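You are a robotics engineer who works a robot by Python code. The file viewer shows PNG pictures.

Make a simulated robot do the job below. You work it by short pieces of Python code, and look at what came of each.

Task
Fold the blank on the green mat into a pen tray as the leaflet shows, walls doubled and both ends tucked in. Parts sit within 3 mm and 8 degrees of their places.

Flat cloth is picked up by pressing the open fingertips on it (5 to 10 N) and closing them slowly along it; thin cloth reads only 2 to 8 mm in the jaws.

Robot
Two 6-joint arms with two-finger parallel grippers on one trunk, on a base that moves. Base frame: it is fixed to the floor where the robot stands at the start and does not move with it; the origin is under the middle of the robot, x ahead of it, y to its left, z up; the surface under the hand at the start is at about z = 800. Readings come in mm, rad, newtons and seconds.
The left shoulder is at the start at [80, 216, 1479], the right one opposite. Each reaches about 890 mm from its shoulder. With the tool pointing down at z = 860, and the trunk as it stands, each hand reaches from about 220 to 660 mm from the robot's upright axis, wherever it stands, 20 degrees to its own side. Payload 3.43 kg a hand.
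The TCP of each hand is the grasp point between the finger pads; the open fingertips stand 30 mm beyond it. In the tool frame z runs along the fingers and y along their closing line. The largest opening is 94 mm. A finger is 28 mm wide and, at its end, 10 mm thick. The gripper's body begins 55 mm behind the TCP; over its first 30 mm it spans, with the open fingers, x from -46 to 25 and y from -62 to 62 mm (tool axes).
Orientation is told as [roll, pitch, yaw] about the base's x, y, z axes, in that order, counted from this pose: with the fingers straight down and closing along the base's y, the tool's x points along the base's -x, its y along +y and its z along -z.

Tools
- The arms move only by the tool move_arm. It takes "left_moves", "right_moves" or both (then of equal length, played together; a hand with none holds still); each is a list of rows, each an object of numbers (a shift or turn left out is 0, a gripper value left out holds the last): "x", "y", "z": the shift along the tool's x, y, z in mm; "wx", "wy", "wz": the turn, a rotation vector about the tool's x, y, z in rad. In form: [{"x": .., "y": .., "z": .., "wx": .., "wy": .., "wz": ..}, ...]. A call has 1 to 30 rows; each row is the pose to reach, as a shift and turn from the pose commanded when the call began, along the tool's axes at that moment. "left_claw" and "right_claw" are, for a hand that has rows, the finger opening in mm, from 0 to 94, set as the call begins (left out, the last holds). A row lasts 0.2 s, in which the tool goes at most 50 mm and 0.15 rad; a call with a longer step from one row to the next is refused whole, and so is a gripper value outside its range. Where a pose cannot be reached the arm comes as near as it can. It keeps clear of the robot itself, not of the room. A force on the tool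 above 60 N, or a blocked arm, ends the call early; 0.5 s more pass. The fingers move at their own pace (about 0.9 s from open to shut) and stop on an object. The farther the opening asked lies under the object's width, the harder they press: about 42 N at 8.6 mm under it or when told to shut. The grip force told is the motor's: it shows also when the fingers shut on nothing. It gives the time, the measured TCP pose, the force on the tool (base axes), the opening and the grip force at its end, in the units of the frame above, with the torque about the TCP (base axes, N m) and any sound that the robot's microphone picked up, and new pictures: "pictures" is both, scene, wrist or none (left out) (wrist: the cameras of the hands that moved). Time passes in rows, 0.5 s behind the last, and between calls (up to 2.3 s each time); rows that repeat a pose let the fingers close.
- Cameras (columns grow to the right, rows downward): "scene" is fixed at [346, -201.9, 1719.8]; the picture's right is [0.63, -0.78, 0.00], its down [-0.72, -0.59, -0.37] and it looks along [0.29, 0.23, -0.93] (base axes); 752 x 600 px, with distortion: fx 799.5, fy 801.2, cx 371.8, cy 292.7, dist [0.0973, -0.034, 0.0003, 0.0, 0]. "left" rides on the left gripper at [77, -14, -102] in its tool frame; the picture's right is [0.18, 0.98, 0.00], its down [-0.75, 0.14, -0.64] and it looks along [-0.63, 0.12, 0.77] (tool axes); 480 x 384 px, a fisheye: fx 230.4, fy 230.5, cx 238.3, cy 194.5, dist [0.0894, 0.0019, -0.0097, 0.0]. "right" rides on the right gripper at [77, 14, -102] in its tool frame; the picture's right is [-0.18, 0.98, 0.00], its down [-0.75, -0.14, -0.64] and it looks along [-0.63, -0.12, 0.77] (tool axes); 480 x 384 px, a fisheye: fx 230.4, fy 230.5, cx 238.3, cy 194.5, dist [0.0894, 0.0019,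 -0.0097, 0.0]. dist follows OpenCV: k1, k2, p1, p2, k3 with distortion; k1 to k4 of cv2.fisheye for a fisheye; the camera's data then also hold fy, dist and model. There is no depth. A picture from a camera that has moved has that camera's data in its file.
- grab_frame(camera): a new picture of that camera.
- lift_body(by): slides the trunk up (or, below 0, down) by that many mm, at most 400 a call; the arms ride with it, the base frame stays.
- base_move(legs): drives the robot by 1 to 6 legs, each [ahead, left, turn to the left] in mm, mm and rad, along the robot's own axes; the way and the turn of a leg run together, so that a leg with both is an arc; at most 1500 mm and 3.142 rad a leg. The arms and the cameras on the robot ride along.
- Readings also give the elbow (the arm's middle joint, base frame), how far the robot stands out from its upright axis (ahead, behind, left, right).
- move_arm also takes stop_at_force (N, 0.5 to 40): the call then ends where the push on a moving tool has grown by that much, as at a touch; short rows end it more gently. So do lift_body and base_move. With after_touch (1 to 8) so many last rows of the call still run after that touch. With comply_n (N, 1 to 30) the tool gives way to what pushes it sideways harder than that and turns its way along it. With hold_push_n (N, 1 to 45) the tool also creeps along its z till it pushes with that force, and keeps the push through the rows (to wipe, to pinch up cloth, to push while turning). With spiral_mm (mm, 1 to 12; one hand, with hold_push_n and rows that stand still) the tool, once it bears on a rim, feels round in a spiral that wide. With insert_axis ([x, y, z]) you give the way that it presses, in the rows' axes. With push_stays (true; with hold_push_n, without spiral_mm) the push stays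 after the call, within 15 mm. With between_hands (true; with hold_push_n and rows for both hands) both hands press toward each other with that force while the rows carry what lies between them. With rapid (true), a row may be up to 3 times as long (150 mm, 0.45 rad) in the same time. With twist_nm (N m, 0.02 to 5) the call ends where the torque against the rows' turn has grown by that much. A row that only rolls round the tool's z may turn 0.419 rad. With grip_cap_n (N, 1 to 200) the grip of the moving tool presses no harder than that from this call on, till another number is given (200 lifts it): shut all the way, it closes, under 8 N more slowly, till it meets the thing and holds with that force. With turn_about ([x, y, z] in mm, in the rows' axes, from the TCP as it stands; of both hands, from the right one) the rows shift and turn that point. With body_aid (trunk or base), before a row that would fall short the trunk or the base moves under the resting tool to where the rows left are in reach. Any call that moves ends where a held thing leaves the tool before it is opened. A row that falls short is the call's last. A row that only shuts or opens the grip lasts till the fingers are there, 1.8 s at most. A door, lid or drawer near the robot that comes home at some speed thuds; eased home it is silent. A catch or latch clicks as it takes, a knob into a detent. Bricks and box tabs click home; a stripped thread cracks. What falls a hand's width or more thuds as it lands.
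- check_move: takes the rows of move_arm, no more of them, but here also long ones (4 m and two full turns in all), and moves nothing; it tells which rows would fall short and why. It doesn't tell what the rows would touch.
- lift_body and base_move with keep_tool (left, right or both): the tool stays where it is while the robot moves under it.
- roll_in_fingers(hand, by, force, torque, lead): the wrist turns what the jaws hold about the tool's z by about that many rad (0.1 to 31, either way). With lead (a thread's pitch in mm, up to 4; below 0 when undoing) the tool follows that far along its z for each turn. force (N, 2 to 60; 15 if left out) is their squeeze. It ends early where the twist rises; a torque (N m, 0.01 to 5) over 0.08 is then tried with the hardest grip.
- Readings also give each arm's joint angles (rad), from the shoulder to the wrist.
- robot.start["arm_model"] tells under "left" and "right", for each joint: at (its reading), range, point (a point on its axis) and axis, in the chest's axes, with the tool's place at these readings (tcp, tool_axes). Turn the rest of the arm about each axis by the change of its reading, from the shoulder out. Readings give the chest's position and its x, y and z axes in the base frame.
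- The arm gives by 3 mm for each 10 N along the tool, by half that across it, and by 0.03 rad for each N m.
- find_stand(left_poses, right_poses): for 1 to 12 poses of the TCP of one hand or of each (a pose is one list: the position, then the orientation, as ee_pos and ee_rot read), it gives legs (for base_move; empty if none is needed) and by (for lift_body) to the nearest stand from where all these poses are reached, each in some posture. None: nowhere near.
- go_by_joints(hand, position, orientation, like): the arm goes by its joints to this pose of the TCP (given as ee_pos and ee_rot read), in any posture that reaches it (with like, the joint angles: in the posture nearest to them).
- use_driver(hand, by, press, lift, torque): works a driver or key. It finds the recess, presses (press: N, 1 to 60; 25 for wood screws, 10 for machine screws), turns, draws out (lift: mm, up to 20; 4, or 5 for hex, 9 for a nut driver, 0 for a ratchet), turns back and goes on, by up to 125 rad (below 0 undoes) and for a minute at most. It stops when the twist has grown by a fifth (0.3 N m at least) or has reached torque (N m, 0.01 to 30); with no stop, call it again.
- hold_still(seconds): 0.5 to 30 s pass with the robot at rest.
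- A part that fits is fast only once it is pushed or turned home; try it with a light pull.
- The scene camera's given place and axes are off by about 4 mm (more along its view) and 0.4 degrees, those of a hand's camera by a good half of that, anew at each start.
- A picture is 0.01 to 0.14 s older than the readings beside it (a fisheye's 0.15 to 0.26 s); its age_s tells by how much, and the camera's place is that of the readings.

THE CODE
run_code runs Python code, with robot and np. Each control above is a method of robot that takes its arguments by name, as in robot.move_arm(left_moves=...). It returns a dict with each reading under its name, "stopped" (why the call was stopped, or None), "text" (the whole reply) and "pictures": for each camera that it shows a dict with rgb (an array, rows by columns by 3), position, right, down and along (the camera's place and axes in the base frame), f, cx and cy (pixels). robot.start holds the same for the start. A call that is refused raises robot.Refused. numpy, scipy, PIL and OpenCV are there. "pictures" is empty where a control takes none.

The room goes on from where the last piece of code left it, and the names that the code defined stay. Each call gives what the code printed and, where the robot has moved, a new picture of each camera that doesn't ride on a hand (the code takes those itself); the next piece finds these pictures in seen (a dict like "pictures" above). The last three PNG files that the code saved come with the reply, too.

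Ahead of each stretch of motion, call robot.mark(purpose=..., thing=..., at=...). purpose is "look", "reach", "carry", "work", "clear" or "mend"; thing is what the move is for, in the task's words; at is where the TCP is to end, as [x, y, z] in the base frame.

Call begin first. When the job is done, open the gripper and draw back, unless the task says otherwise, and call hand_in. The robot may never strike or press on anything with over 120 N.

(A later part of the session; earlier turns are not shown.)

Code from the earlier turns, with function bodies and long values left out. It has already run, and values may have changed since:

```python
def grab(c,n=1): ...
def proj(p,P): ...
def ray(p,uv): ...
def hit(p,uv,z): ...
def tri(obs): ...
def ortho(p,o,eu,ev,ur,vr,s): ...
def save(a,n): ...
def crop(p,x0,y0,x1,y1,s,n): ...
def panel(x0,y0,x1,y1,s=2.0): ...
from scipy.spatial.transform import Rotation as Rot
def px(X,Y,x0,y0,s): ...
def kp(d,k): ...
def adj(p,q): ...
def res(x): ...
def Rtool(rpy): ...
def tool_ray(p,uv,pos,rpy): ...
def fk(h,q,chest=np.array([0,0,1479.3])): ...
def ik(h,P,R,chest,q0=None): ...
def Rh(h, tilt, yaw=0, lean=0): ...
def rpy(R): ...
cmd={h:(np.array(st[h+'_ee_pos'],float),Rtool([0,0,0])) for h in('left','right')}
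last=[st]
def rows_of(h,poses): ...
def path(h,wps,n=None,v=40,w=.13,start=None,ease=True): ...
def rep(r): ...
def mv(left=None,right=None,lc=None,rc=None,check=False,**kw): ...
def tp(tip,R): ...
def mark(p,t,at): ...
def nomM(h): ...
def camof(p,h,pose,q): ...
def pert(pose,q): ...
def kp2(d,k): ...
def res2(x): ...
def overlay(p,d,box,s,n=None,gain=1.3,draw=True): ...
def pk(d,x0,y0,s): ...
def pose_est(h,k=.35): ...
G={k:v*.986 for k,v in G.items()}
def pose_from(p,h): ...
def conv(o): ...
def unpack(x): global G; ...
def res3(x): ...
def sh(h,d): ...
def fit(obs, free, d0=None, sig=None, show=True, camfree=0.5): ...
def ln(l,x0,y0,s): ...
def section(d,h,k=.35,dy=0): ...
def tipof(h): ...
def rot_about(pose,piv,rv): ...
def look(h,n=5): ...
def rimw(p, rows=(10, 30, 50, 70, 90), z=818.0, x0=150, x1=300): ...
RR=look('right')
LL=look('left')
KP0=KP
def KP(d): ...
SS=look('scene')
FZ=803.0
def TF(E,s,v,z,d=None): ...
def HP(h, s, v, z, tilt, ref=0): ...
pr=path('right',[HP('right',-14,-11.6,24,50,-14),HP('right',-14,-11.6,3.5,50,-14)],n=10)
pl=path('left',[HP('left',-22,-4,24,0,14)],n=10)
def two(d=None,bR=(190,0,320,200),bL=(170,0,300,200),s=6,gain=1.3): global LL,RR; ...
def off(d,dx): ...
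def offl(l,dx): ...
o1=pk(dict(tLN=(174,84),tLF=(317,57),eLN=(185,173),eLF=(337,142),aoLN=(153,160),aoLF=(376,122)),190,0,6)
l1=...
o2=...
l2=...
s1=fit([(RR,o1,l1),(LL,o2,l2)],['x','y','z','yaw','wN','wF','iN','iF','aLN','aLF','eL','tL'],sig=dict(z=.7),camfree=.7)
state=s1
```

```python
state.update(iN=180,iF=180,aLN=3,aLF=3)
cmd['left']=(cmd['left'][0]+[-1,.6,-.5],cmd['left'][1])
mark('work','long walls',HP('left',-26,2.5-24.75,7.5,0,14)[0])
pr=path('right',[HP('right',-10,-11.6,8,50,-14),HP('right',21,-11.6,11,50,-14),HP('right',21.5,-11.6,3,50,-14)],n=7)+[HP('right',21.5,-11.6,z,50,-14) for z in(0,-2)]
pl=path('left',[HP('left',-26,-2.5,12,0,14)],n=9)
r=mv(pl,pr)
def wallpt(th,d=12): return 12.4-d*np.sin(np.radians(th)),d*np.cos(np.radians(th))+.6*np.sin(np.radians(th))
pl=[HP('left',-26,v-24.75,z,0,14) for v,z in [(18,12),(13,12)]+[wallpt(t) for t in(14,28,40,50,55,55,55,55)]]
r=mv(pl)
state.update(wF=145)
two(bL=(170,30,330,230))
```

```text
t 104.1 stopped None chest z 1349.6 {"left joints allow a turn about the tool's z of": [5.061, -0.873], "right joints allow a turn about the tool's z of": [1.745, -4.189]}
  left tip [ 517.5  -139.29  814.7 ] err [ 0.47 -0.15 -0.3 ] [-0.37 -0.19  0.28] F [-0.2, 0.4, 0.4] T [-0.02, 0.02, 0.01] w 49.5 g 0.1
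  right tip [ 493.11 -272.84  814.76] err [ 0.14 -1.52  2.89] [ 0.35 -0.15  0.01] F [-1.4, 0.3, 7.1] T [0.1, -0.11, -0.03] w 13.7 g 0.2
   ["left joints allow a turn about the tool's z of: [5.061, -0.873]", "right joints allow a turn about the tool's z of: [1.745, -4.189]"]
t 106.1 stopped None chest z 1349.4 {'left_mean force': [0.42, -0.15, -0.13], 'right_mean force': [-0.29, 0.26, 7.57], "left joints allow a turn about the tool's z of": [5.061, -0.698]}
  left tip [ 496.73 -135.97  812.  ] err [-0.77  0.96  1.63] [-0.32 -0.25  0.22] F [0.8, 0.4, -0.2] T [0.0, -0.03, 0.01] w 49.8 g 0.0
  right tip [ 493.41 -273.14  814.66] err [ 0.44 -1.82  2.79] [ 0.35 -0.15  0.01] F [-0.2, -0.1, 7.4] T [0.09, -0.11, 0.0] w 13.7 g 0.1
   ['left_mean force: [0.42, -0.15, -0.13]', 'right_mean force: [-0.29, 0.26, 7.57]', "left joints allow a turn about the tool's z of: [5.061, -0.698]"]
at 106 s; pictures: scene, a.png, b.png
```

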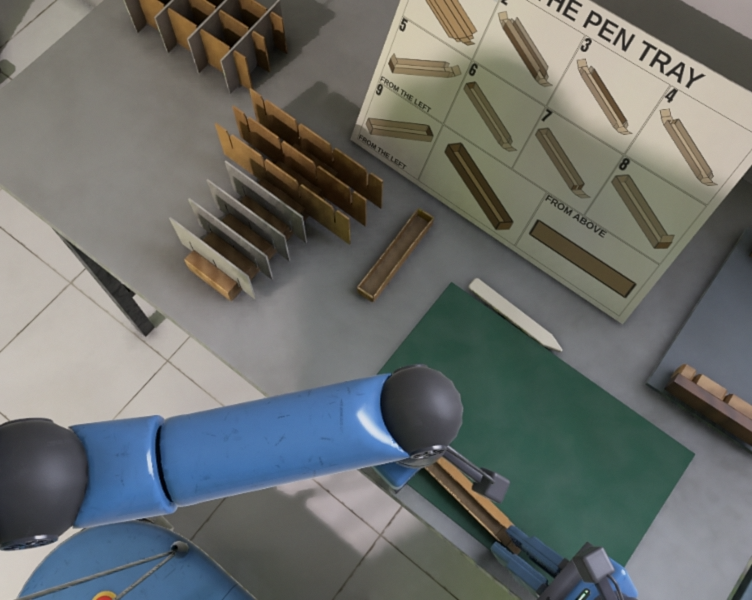

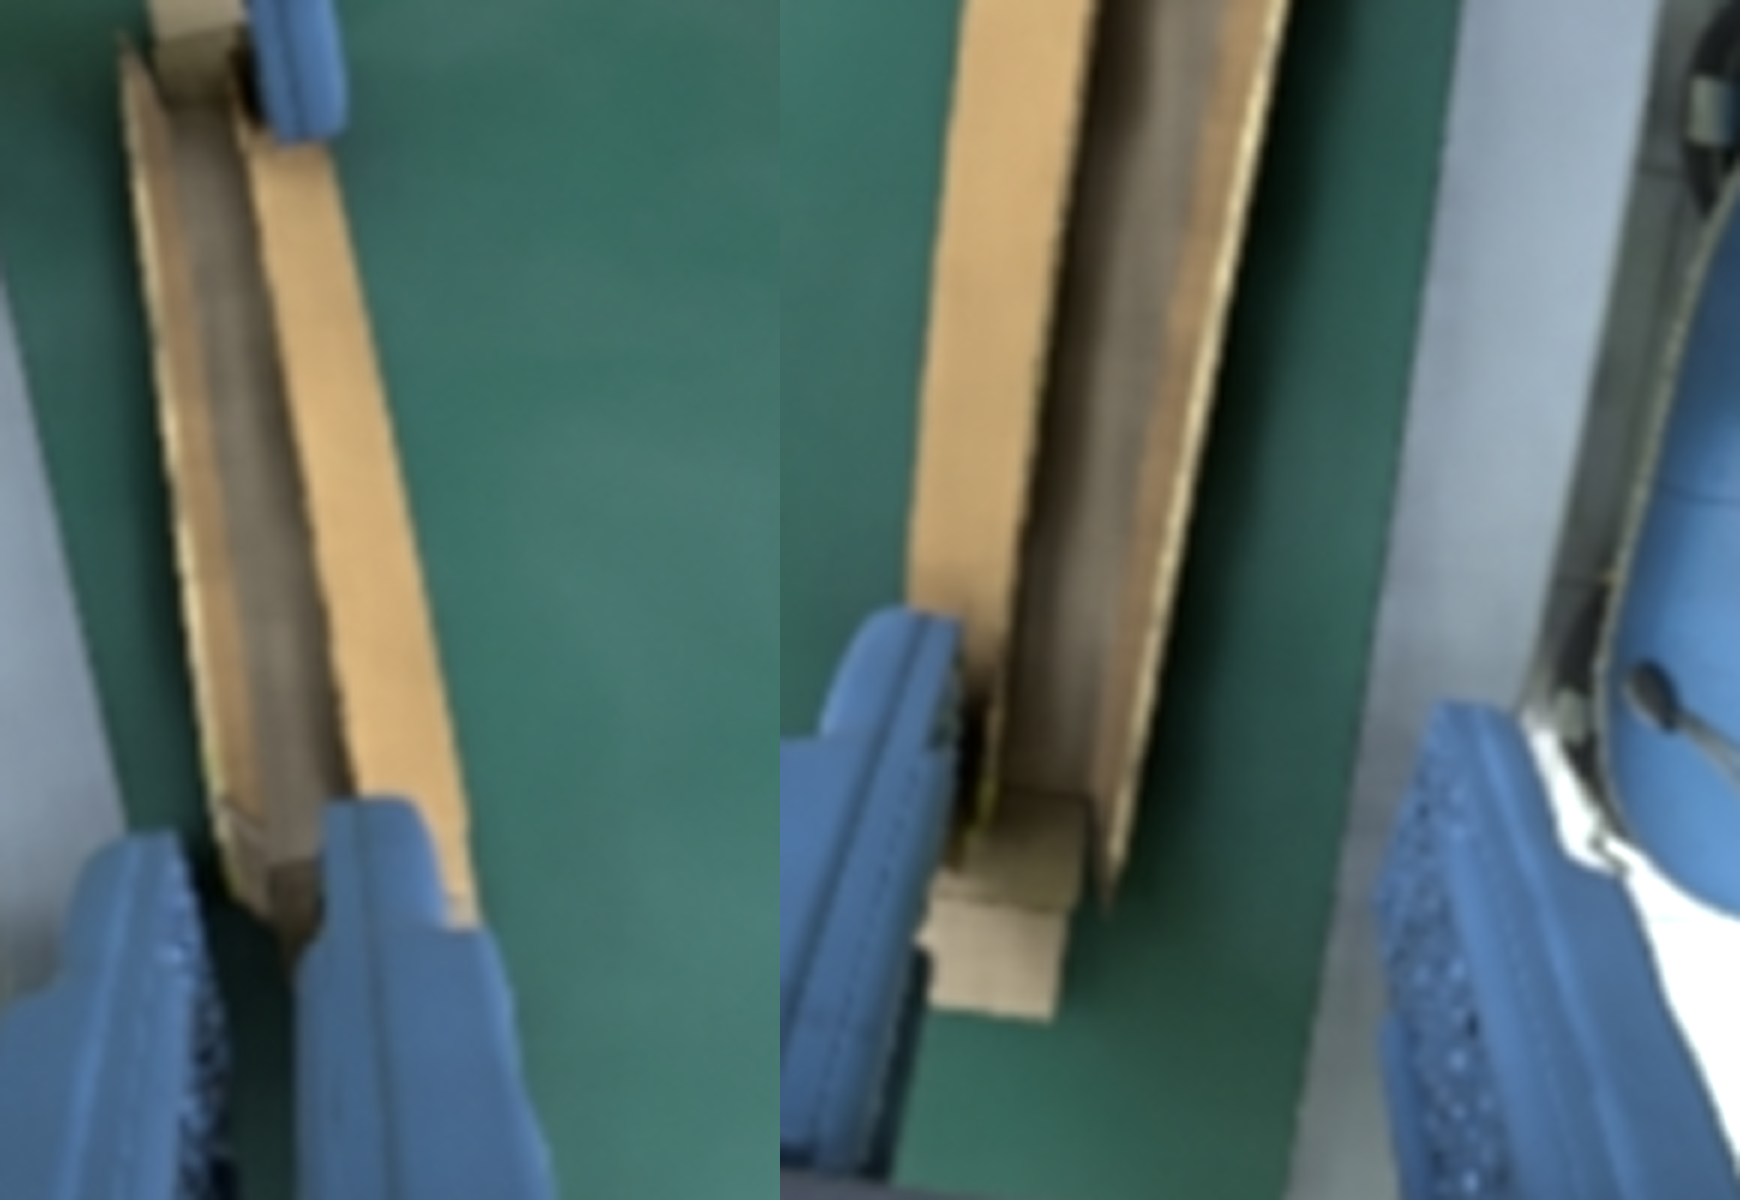

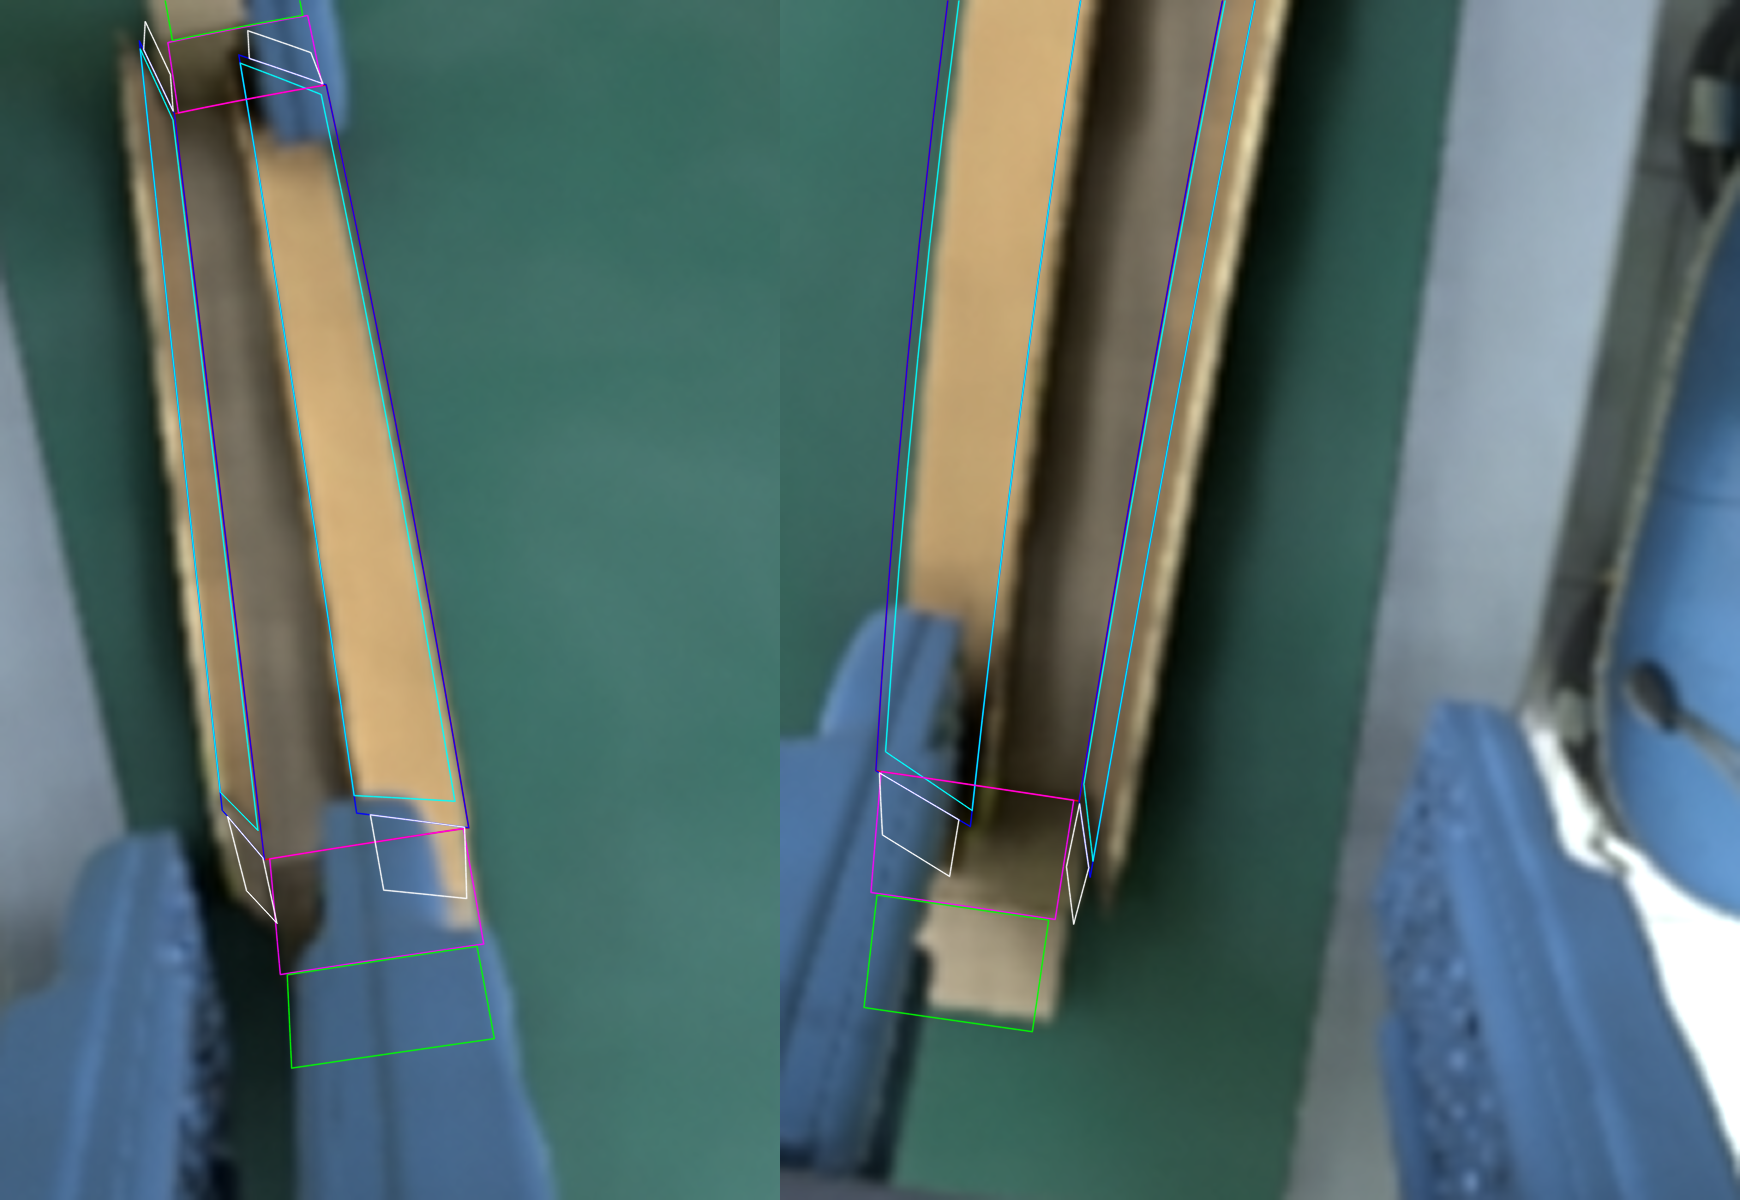

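```python
l1=ln([('mLN','mRN',(139,180),(170,450),(212,770)),('mLF','mRF',(252,170),(305,480),(356,770)),('kLN','kRN',(186,200),(262,800)),('fLF','fRF',(337,170),(402,480),(468,820))],190,0,6)
o2=pk(off(dict(tLN=(1052,1021),eLN=(1077,911),aoLN=(1107,915),fLN=(1097,797)),780),170,30,6)
l2=ln(offl([('mLN','mRN',(1279,10),(1200,400),(1126,820)),('mLF','mRF',(1087,10),(1036,380),(990,780)),('kLN','kRN',(1223,20),(1100,700)),('fLF','fRF',(962,10),(908,580))],780),170,30,6)
s1=fit([(RR,{},l1),(LL,o2,l2)],['x','y','z','yaw','roll','wN','wF'],sig=dict(z=.7),camfree=.7);state=s1;section(s1,'left')
```

```text
x=512.2(0.5) y=-194.3(1.0) z=801.5(0.6) yaw=-95.8(0.1) roll=0.2(1.7) wN=76.3(1.7) wF=140.0(1.9) rms 0.63 [-0.35  0.04 -0.04  0.37 -0.03  0.58]
tip [ 497.15 -136.48  810.94] {'fN': [8.6, -9.4], 'fF': [33.2, -9.4], 'wN': [5.0, 5.4], 'wF': [21.4, 0.4], 'iN': [8.3, -8.1], 'iF': [32.1, -8.5]}
at 106 s; pictures: none, as the robot has not moved
```

```python
state.update(roll=0)
pl=[HP('left',-26,v-24.9,z,0,14) for v,z in [wallpt(t) for t in(62,68,68,68,68,68,68,68,68,68)]]
r=mv(pl)
La=look('left')
pl=[HP('left',-26,v-24.9,z,0,14) for v,z in[(3,8.5),(8,12),(16,12.5),(25,12.5),(33,12)]]+[HP('left',-26,24.9-v,z,0,14) for v,z in [(13,12)]+[wallpt(t) for t in(14,28,40,50,60,68)]+[wallpt(68)]*12]
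r=mv(pl)
state.update(wF=105,wN=158)
two(bL=(170,30,330,230))
overlay(La,dict(state,wF=158,wN=75),(170,30,330,230),6,'c.png')
```

```text
t 108.2 stopped None chest z 1349.4 {'left_mean force': [0.17, 0.03, -0.13], 'right_mean force': [-0.09, 0.19, 7.48], "left joints allow a turn about the tool's z of": [5.061, -0.698]}
  left tip [ 493.06 -136.77  808.2 ] err [-1.33  0.65  0.15] [-0.32 -0.31  0.1 ] F [-0.5, 0.4, 0.5] T [0.03, 0.01, -0.01] w 49.4 g 0.0
  right tip [ 493.41 -273.14  814.66] err [ 0.44 -1.82  2.79] [ 0.35 -0.15  0.01] F [-1.0, -0.2, 6.9] T [0.11, -0.01, 0.01] w 13.7 g 0.2
   ['left_mean force: [0.17, 0.03, -0.13]', 'right_mean force: [-0.09, 0.19, 7.48]', "left joints allow a turn about the tool's z of: [5.061, -0.698]"]
t 113.1 stopped None chest z 1349.4 {'left_mean force': [-0.11, -0.22, 1.58], 'right_mean force': [-0.04, 0.15, 7.32], "left joints allow a turn about the tool's z of": [5.061, -0.873]}
  left tip [ 540.67 -141.79  809.4 ] err [-0.65  0.4   1.35] [-0.36 -0.14  0.1 ] F [-0.1, 0.4, 1.2] T [0.02, 0.01, 0.03] w 49.4 g 0.1
  right tip [ 493.21 -273.14  814.66] err [ 0.24 -1.82  2.79] [ 0.35 -0.15  0.01] F [-0.8, -0.8, 7.4] T [0.08, -0.1, 0.02] w 13.6 g 0.1
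   ['left_mean force: [-0.11, -0.22, 1.58]', 'right_mean force: [-0.04, 0.15, 7.32]', "left joints allow a turn about the tool's z of: [5.061, -0.873]"]
at 113 s; pictures: scene, a.png, b.png, c.png
```

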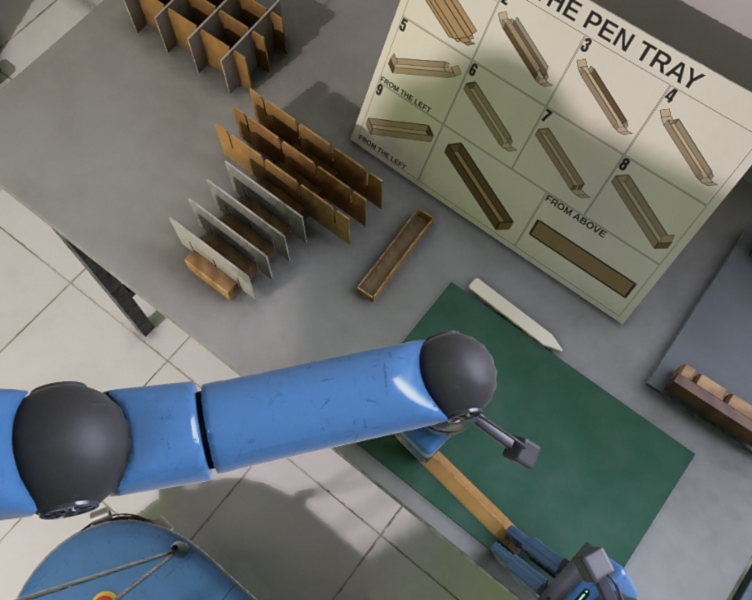

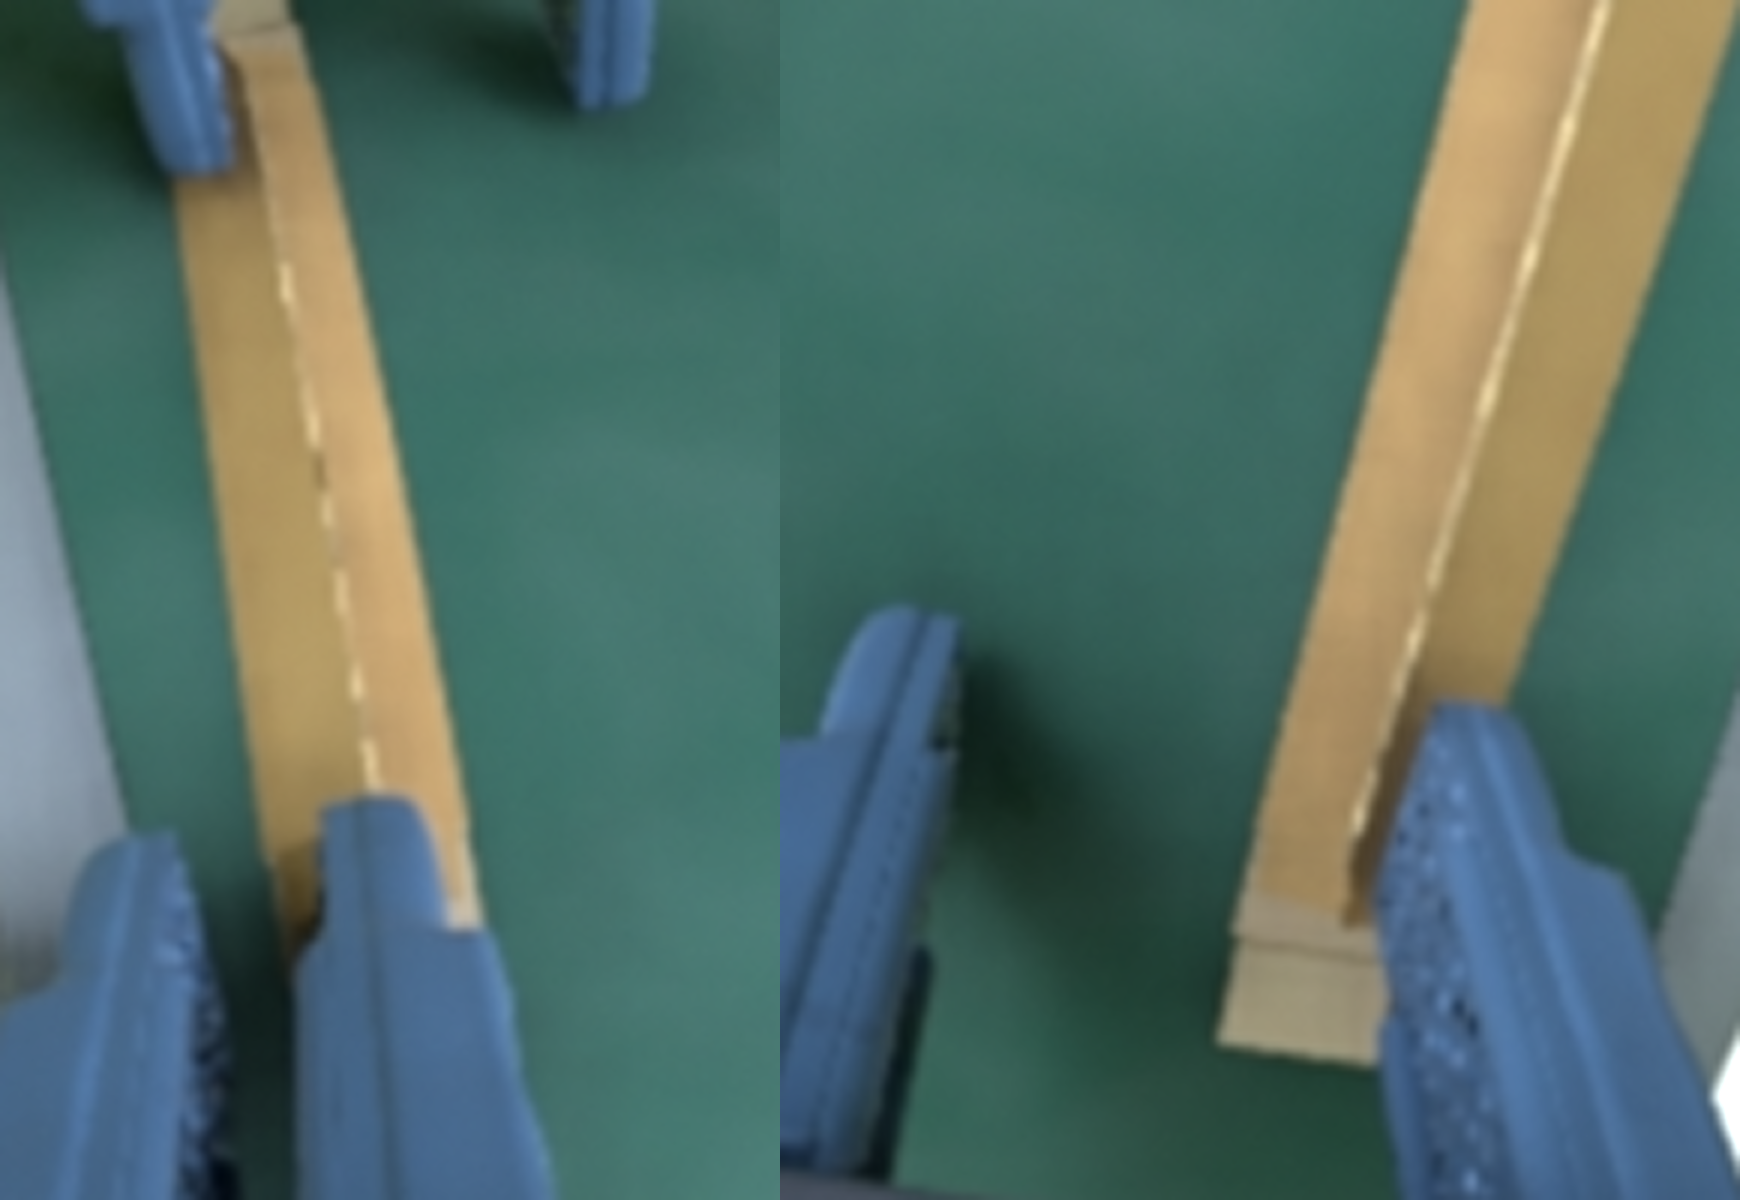

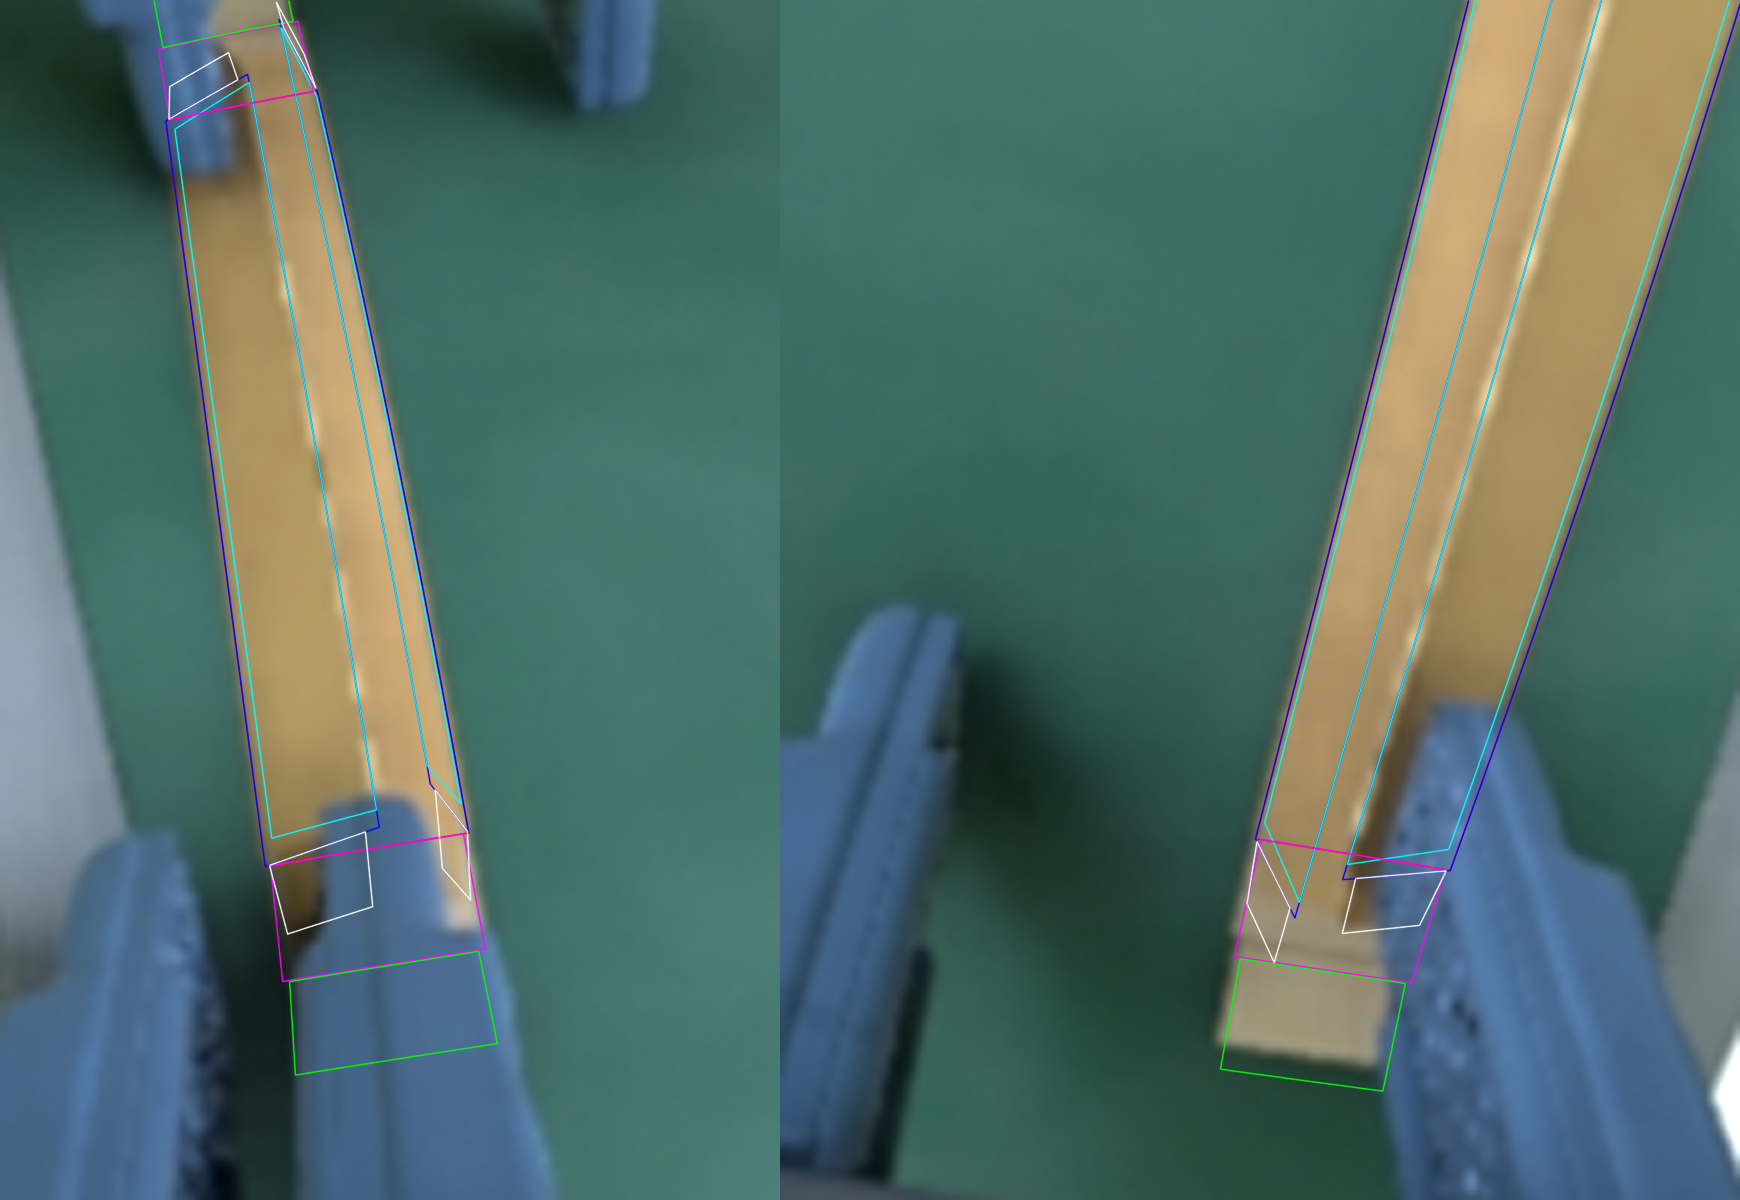

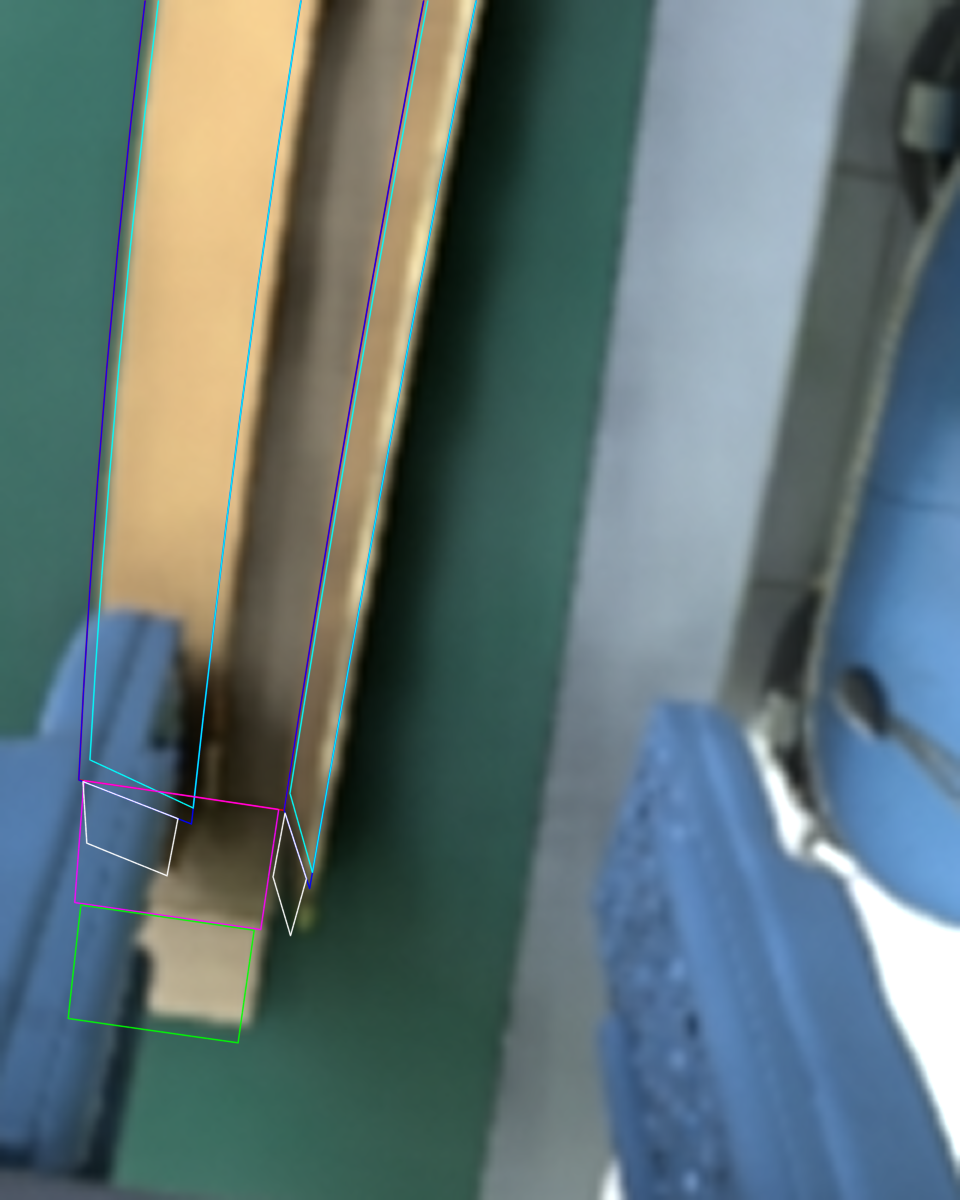

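```python
mark('clear','long walls',HP('left',-8,0,22,0,14)[0])
r=mv(path('left',[HP('left',-26,20,12,0,14),HP('left',-22,10,20,0,14),HP('left',-8,0,22,0,14)],n=5))
ser=[(r['t'],look('left',3),look('right',3))]
for dt in(3,5,6):
    r=robot.hold_still(seconds=dt);last[0]=r;ser.append((r['t'],look('left',3),look('right',3)))
print([s[0] for s in ser])
state.update(wN=90,wF=90,z=802.3)
save(np.hstack([overlay(s[1],state,(205,10,290,180),5.5,None,1.3,True) for s in ser]),'a.png')
```

```text
t 114.5 stopped None chest z 1349.4 {"left joints allow a turn about the tool's z of": [5.061, -0.873]}
  left tip [ 520.03 -121.49  825.1 ] err [0.35 0.42 0.1 ] [-0.37 -0.25  0.21] F [-0.3, -0.8, -0.4] T [-0.04, -0.03, 0.0] w 49.4 g 0.1
  right tip [ 493.41 -273.14  814.66] err [ 0.44 -1.82  2.79] [ 0.35 -0.15  0.01] F [-0.2, -0.1, 8.0] T [0.12, -0.06, -0.03] w 13.6 g 0.1
   ["left joints allow a turn about the tool's z of: [5.061, -0.873]"]
[114.5, 117.5, 122.5, 128.5]
at 128 s; pictures: scene, a.png
```

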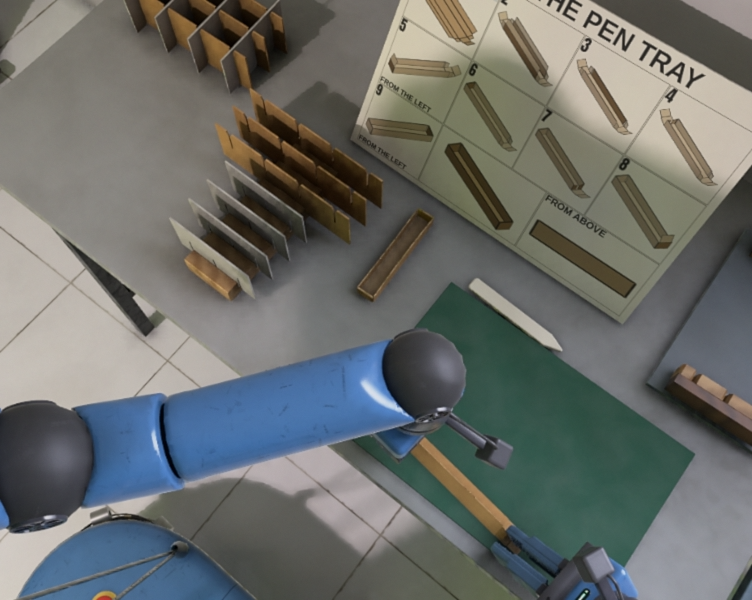

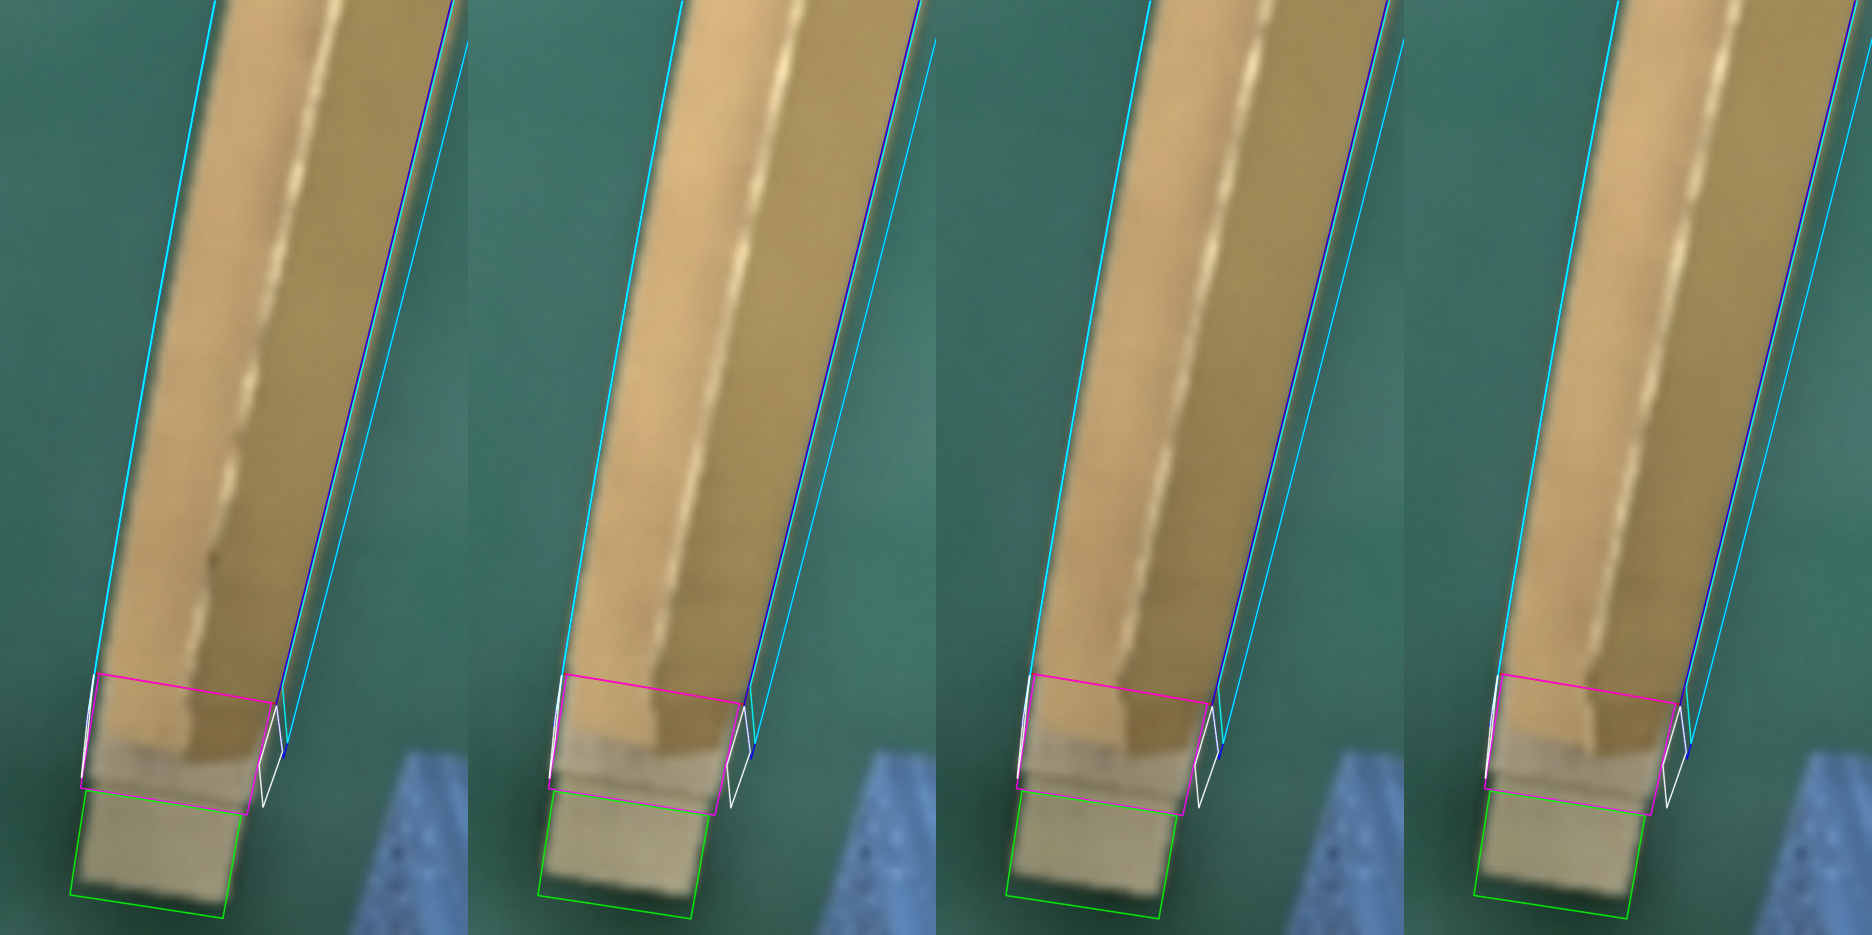

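```python
LL=look('left',10);RR=look('right',10);SS=look('scene',10)
overlay(LL,state,(210,105,275,185),16,'a.png',1.6,False)
a=overlay(RR,state,(200,0,270,60),12,None,1.5,False);b=overlay(SS,state,(470,490,530,550),12,None,1.5,False);save(np.hstack([a,b]),'b.png')
```

```text
at 128 s; pictures: a.png, b.png
```

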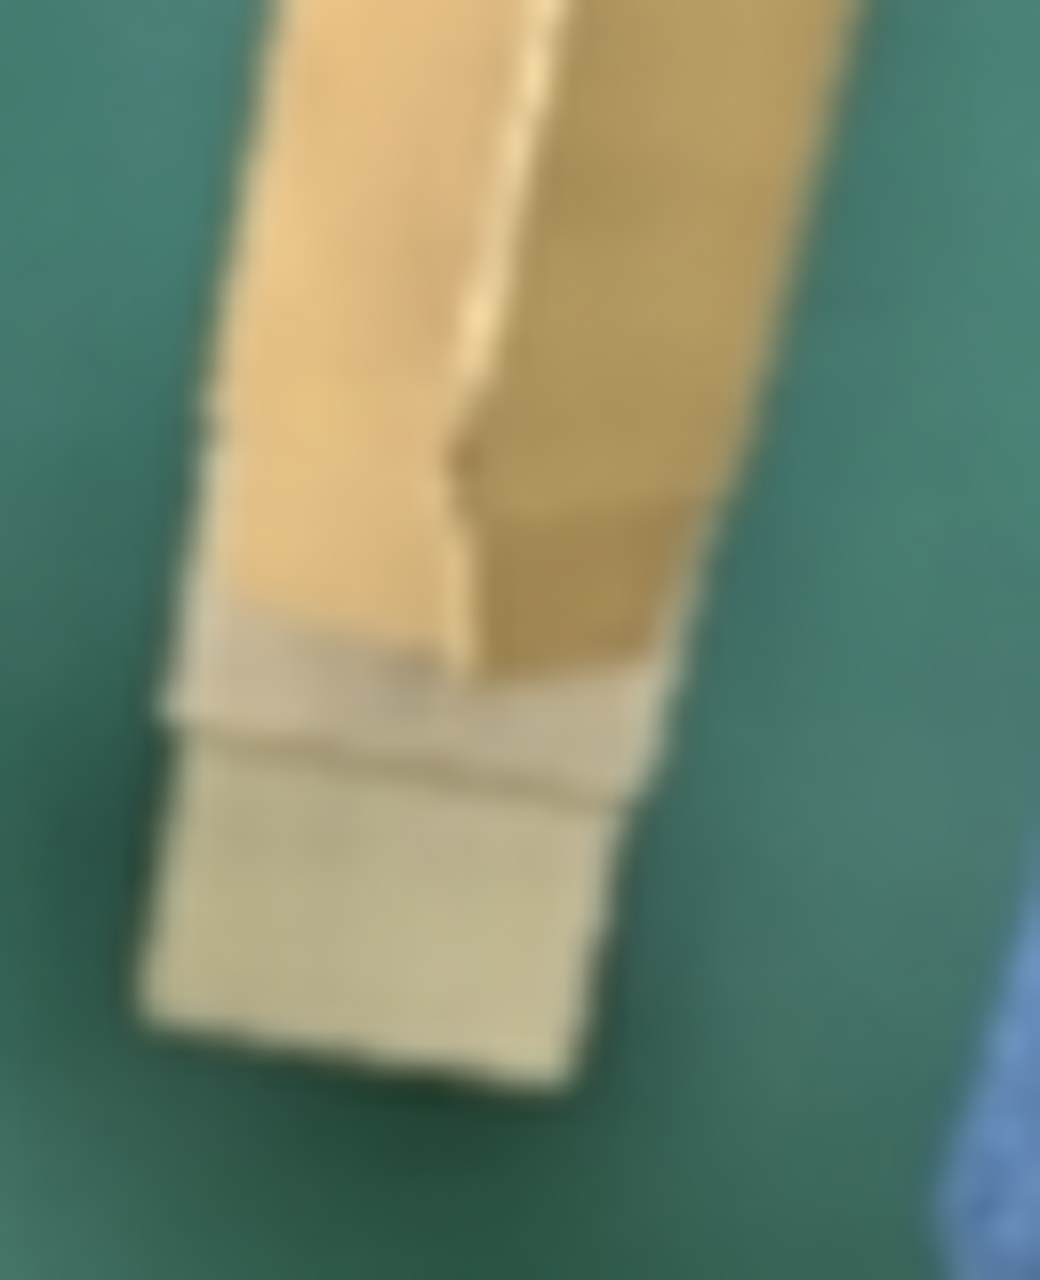

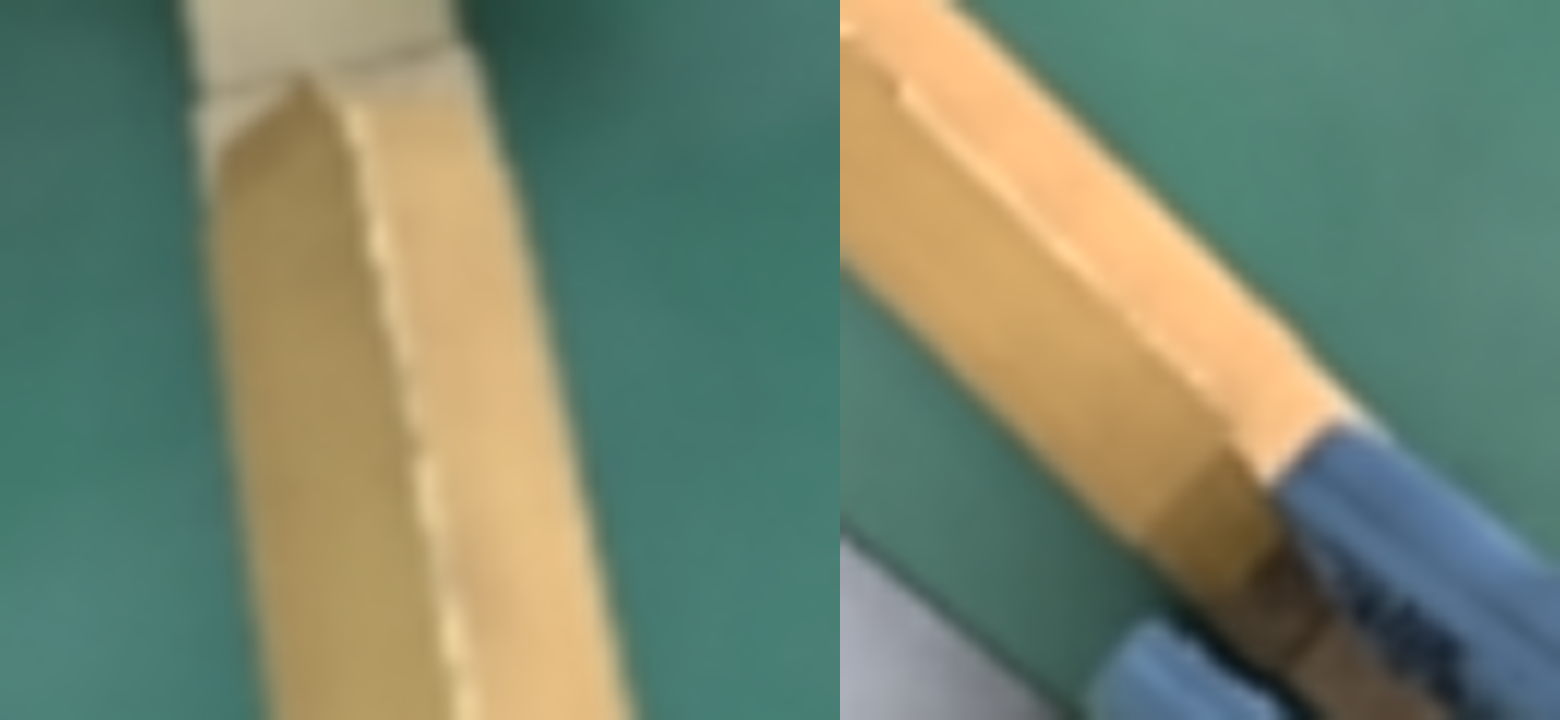

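```python
o2=pk(dict(tLF=(133,1025),tLN=(572,1096),eLF=(157,722),eLN=(640,812),fLF=(200,420),fLN=(727,500),wLN=(440,500),aoLN=(478,692),aiLN=(650,655),aiLF=(222,595)),210,105,16)
l2=ln([('mLN','mRN',(548,10),(475,340)),('fLF','fRF',(277,10)),('fLN','fRN',(866,10))],210,105,16)
o1=pk(dict(eLN=(192,102),eLF=(472,43),aoLN=(307,68),aiLN=(222,150)),200,0,12)
l1=ln([('mLN','mRN',(377,240),(462,700)),('fLF','fRF',(530,240),(632,700)),('fLN','fRN',(206,260),(265,700))],200,0,12)+ln([('mLN','mRN',(370,760)),('fLF','fRF',(467,810)),('fLN','fRN',(262,840))],190,0,6)
s1=fit([(RR,o1,l1),(LL,o2,l2)],['x','y','z','yaw','roll','wN','wF','aLN','aLF','eL','tL'],dict(state,wN=150,wF=165),sig=dict(z=.7,aLF=10,aLN=10),camfree=.7);state=s1;section(s1,'left')
save(np.hstack([overlay(LL,state,(210,105,275,185),12,None,1.6),overlay(RR,state,(200,0,270,80),12,None,1.5)]),'a.png')
```

```text
x=512.3(0.5) y=-195.1(0.7) z=802.7(0.6) yaw=-95.6(0.1) roll=0.2(1.0) wN=150.3(1.4) wF=110.5(26.3) aLN=1.9(2.1) aLF=11.8(3.3) eL=2.2(1.7) tL=15.2(4.6) rms 1.01 [-0.16 -0.63 -0.91  0.16  0.64  0.53]
tip [ 519.69 -121.73  825.04] {'fN': [-12.5, -22.4], 'fF': [12.0, -22.3], 'wN': [0.8, -14.8], 'wF': [6.6, -8.0], 'iN': [-11.3, -21.7], 'iF': [11.5, -21.0]}
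at 128 s; pictures: a.png
```

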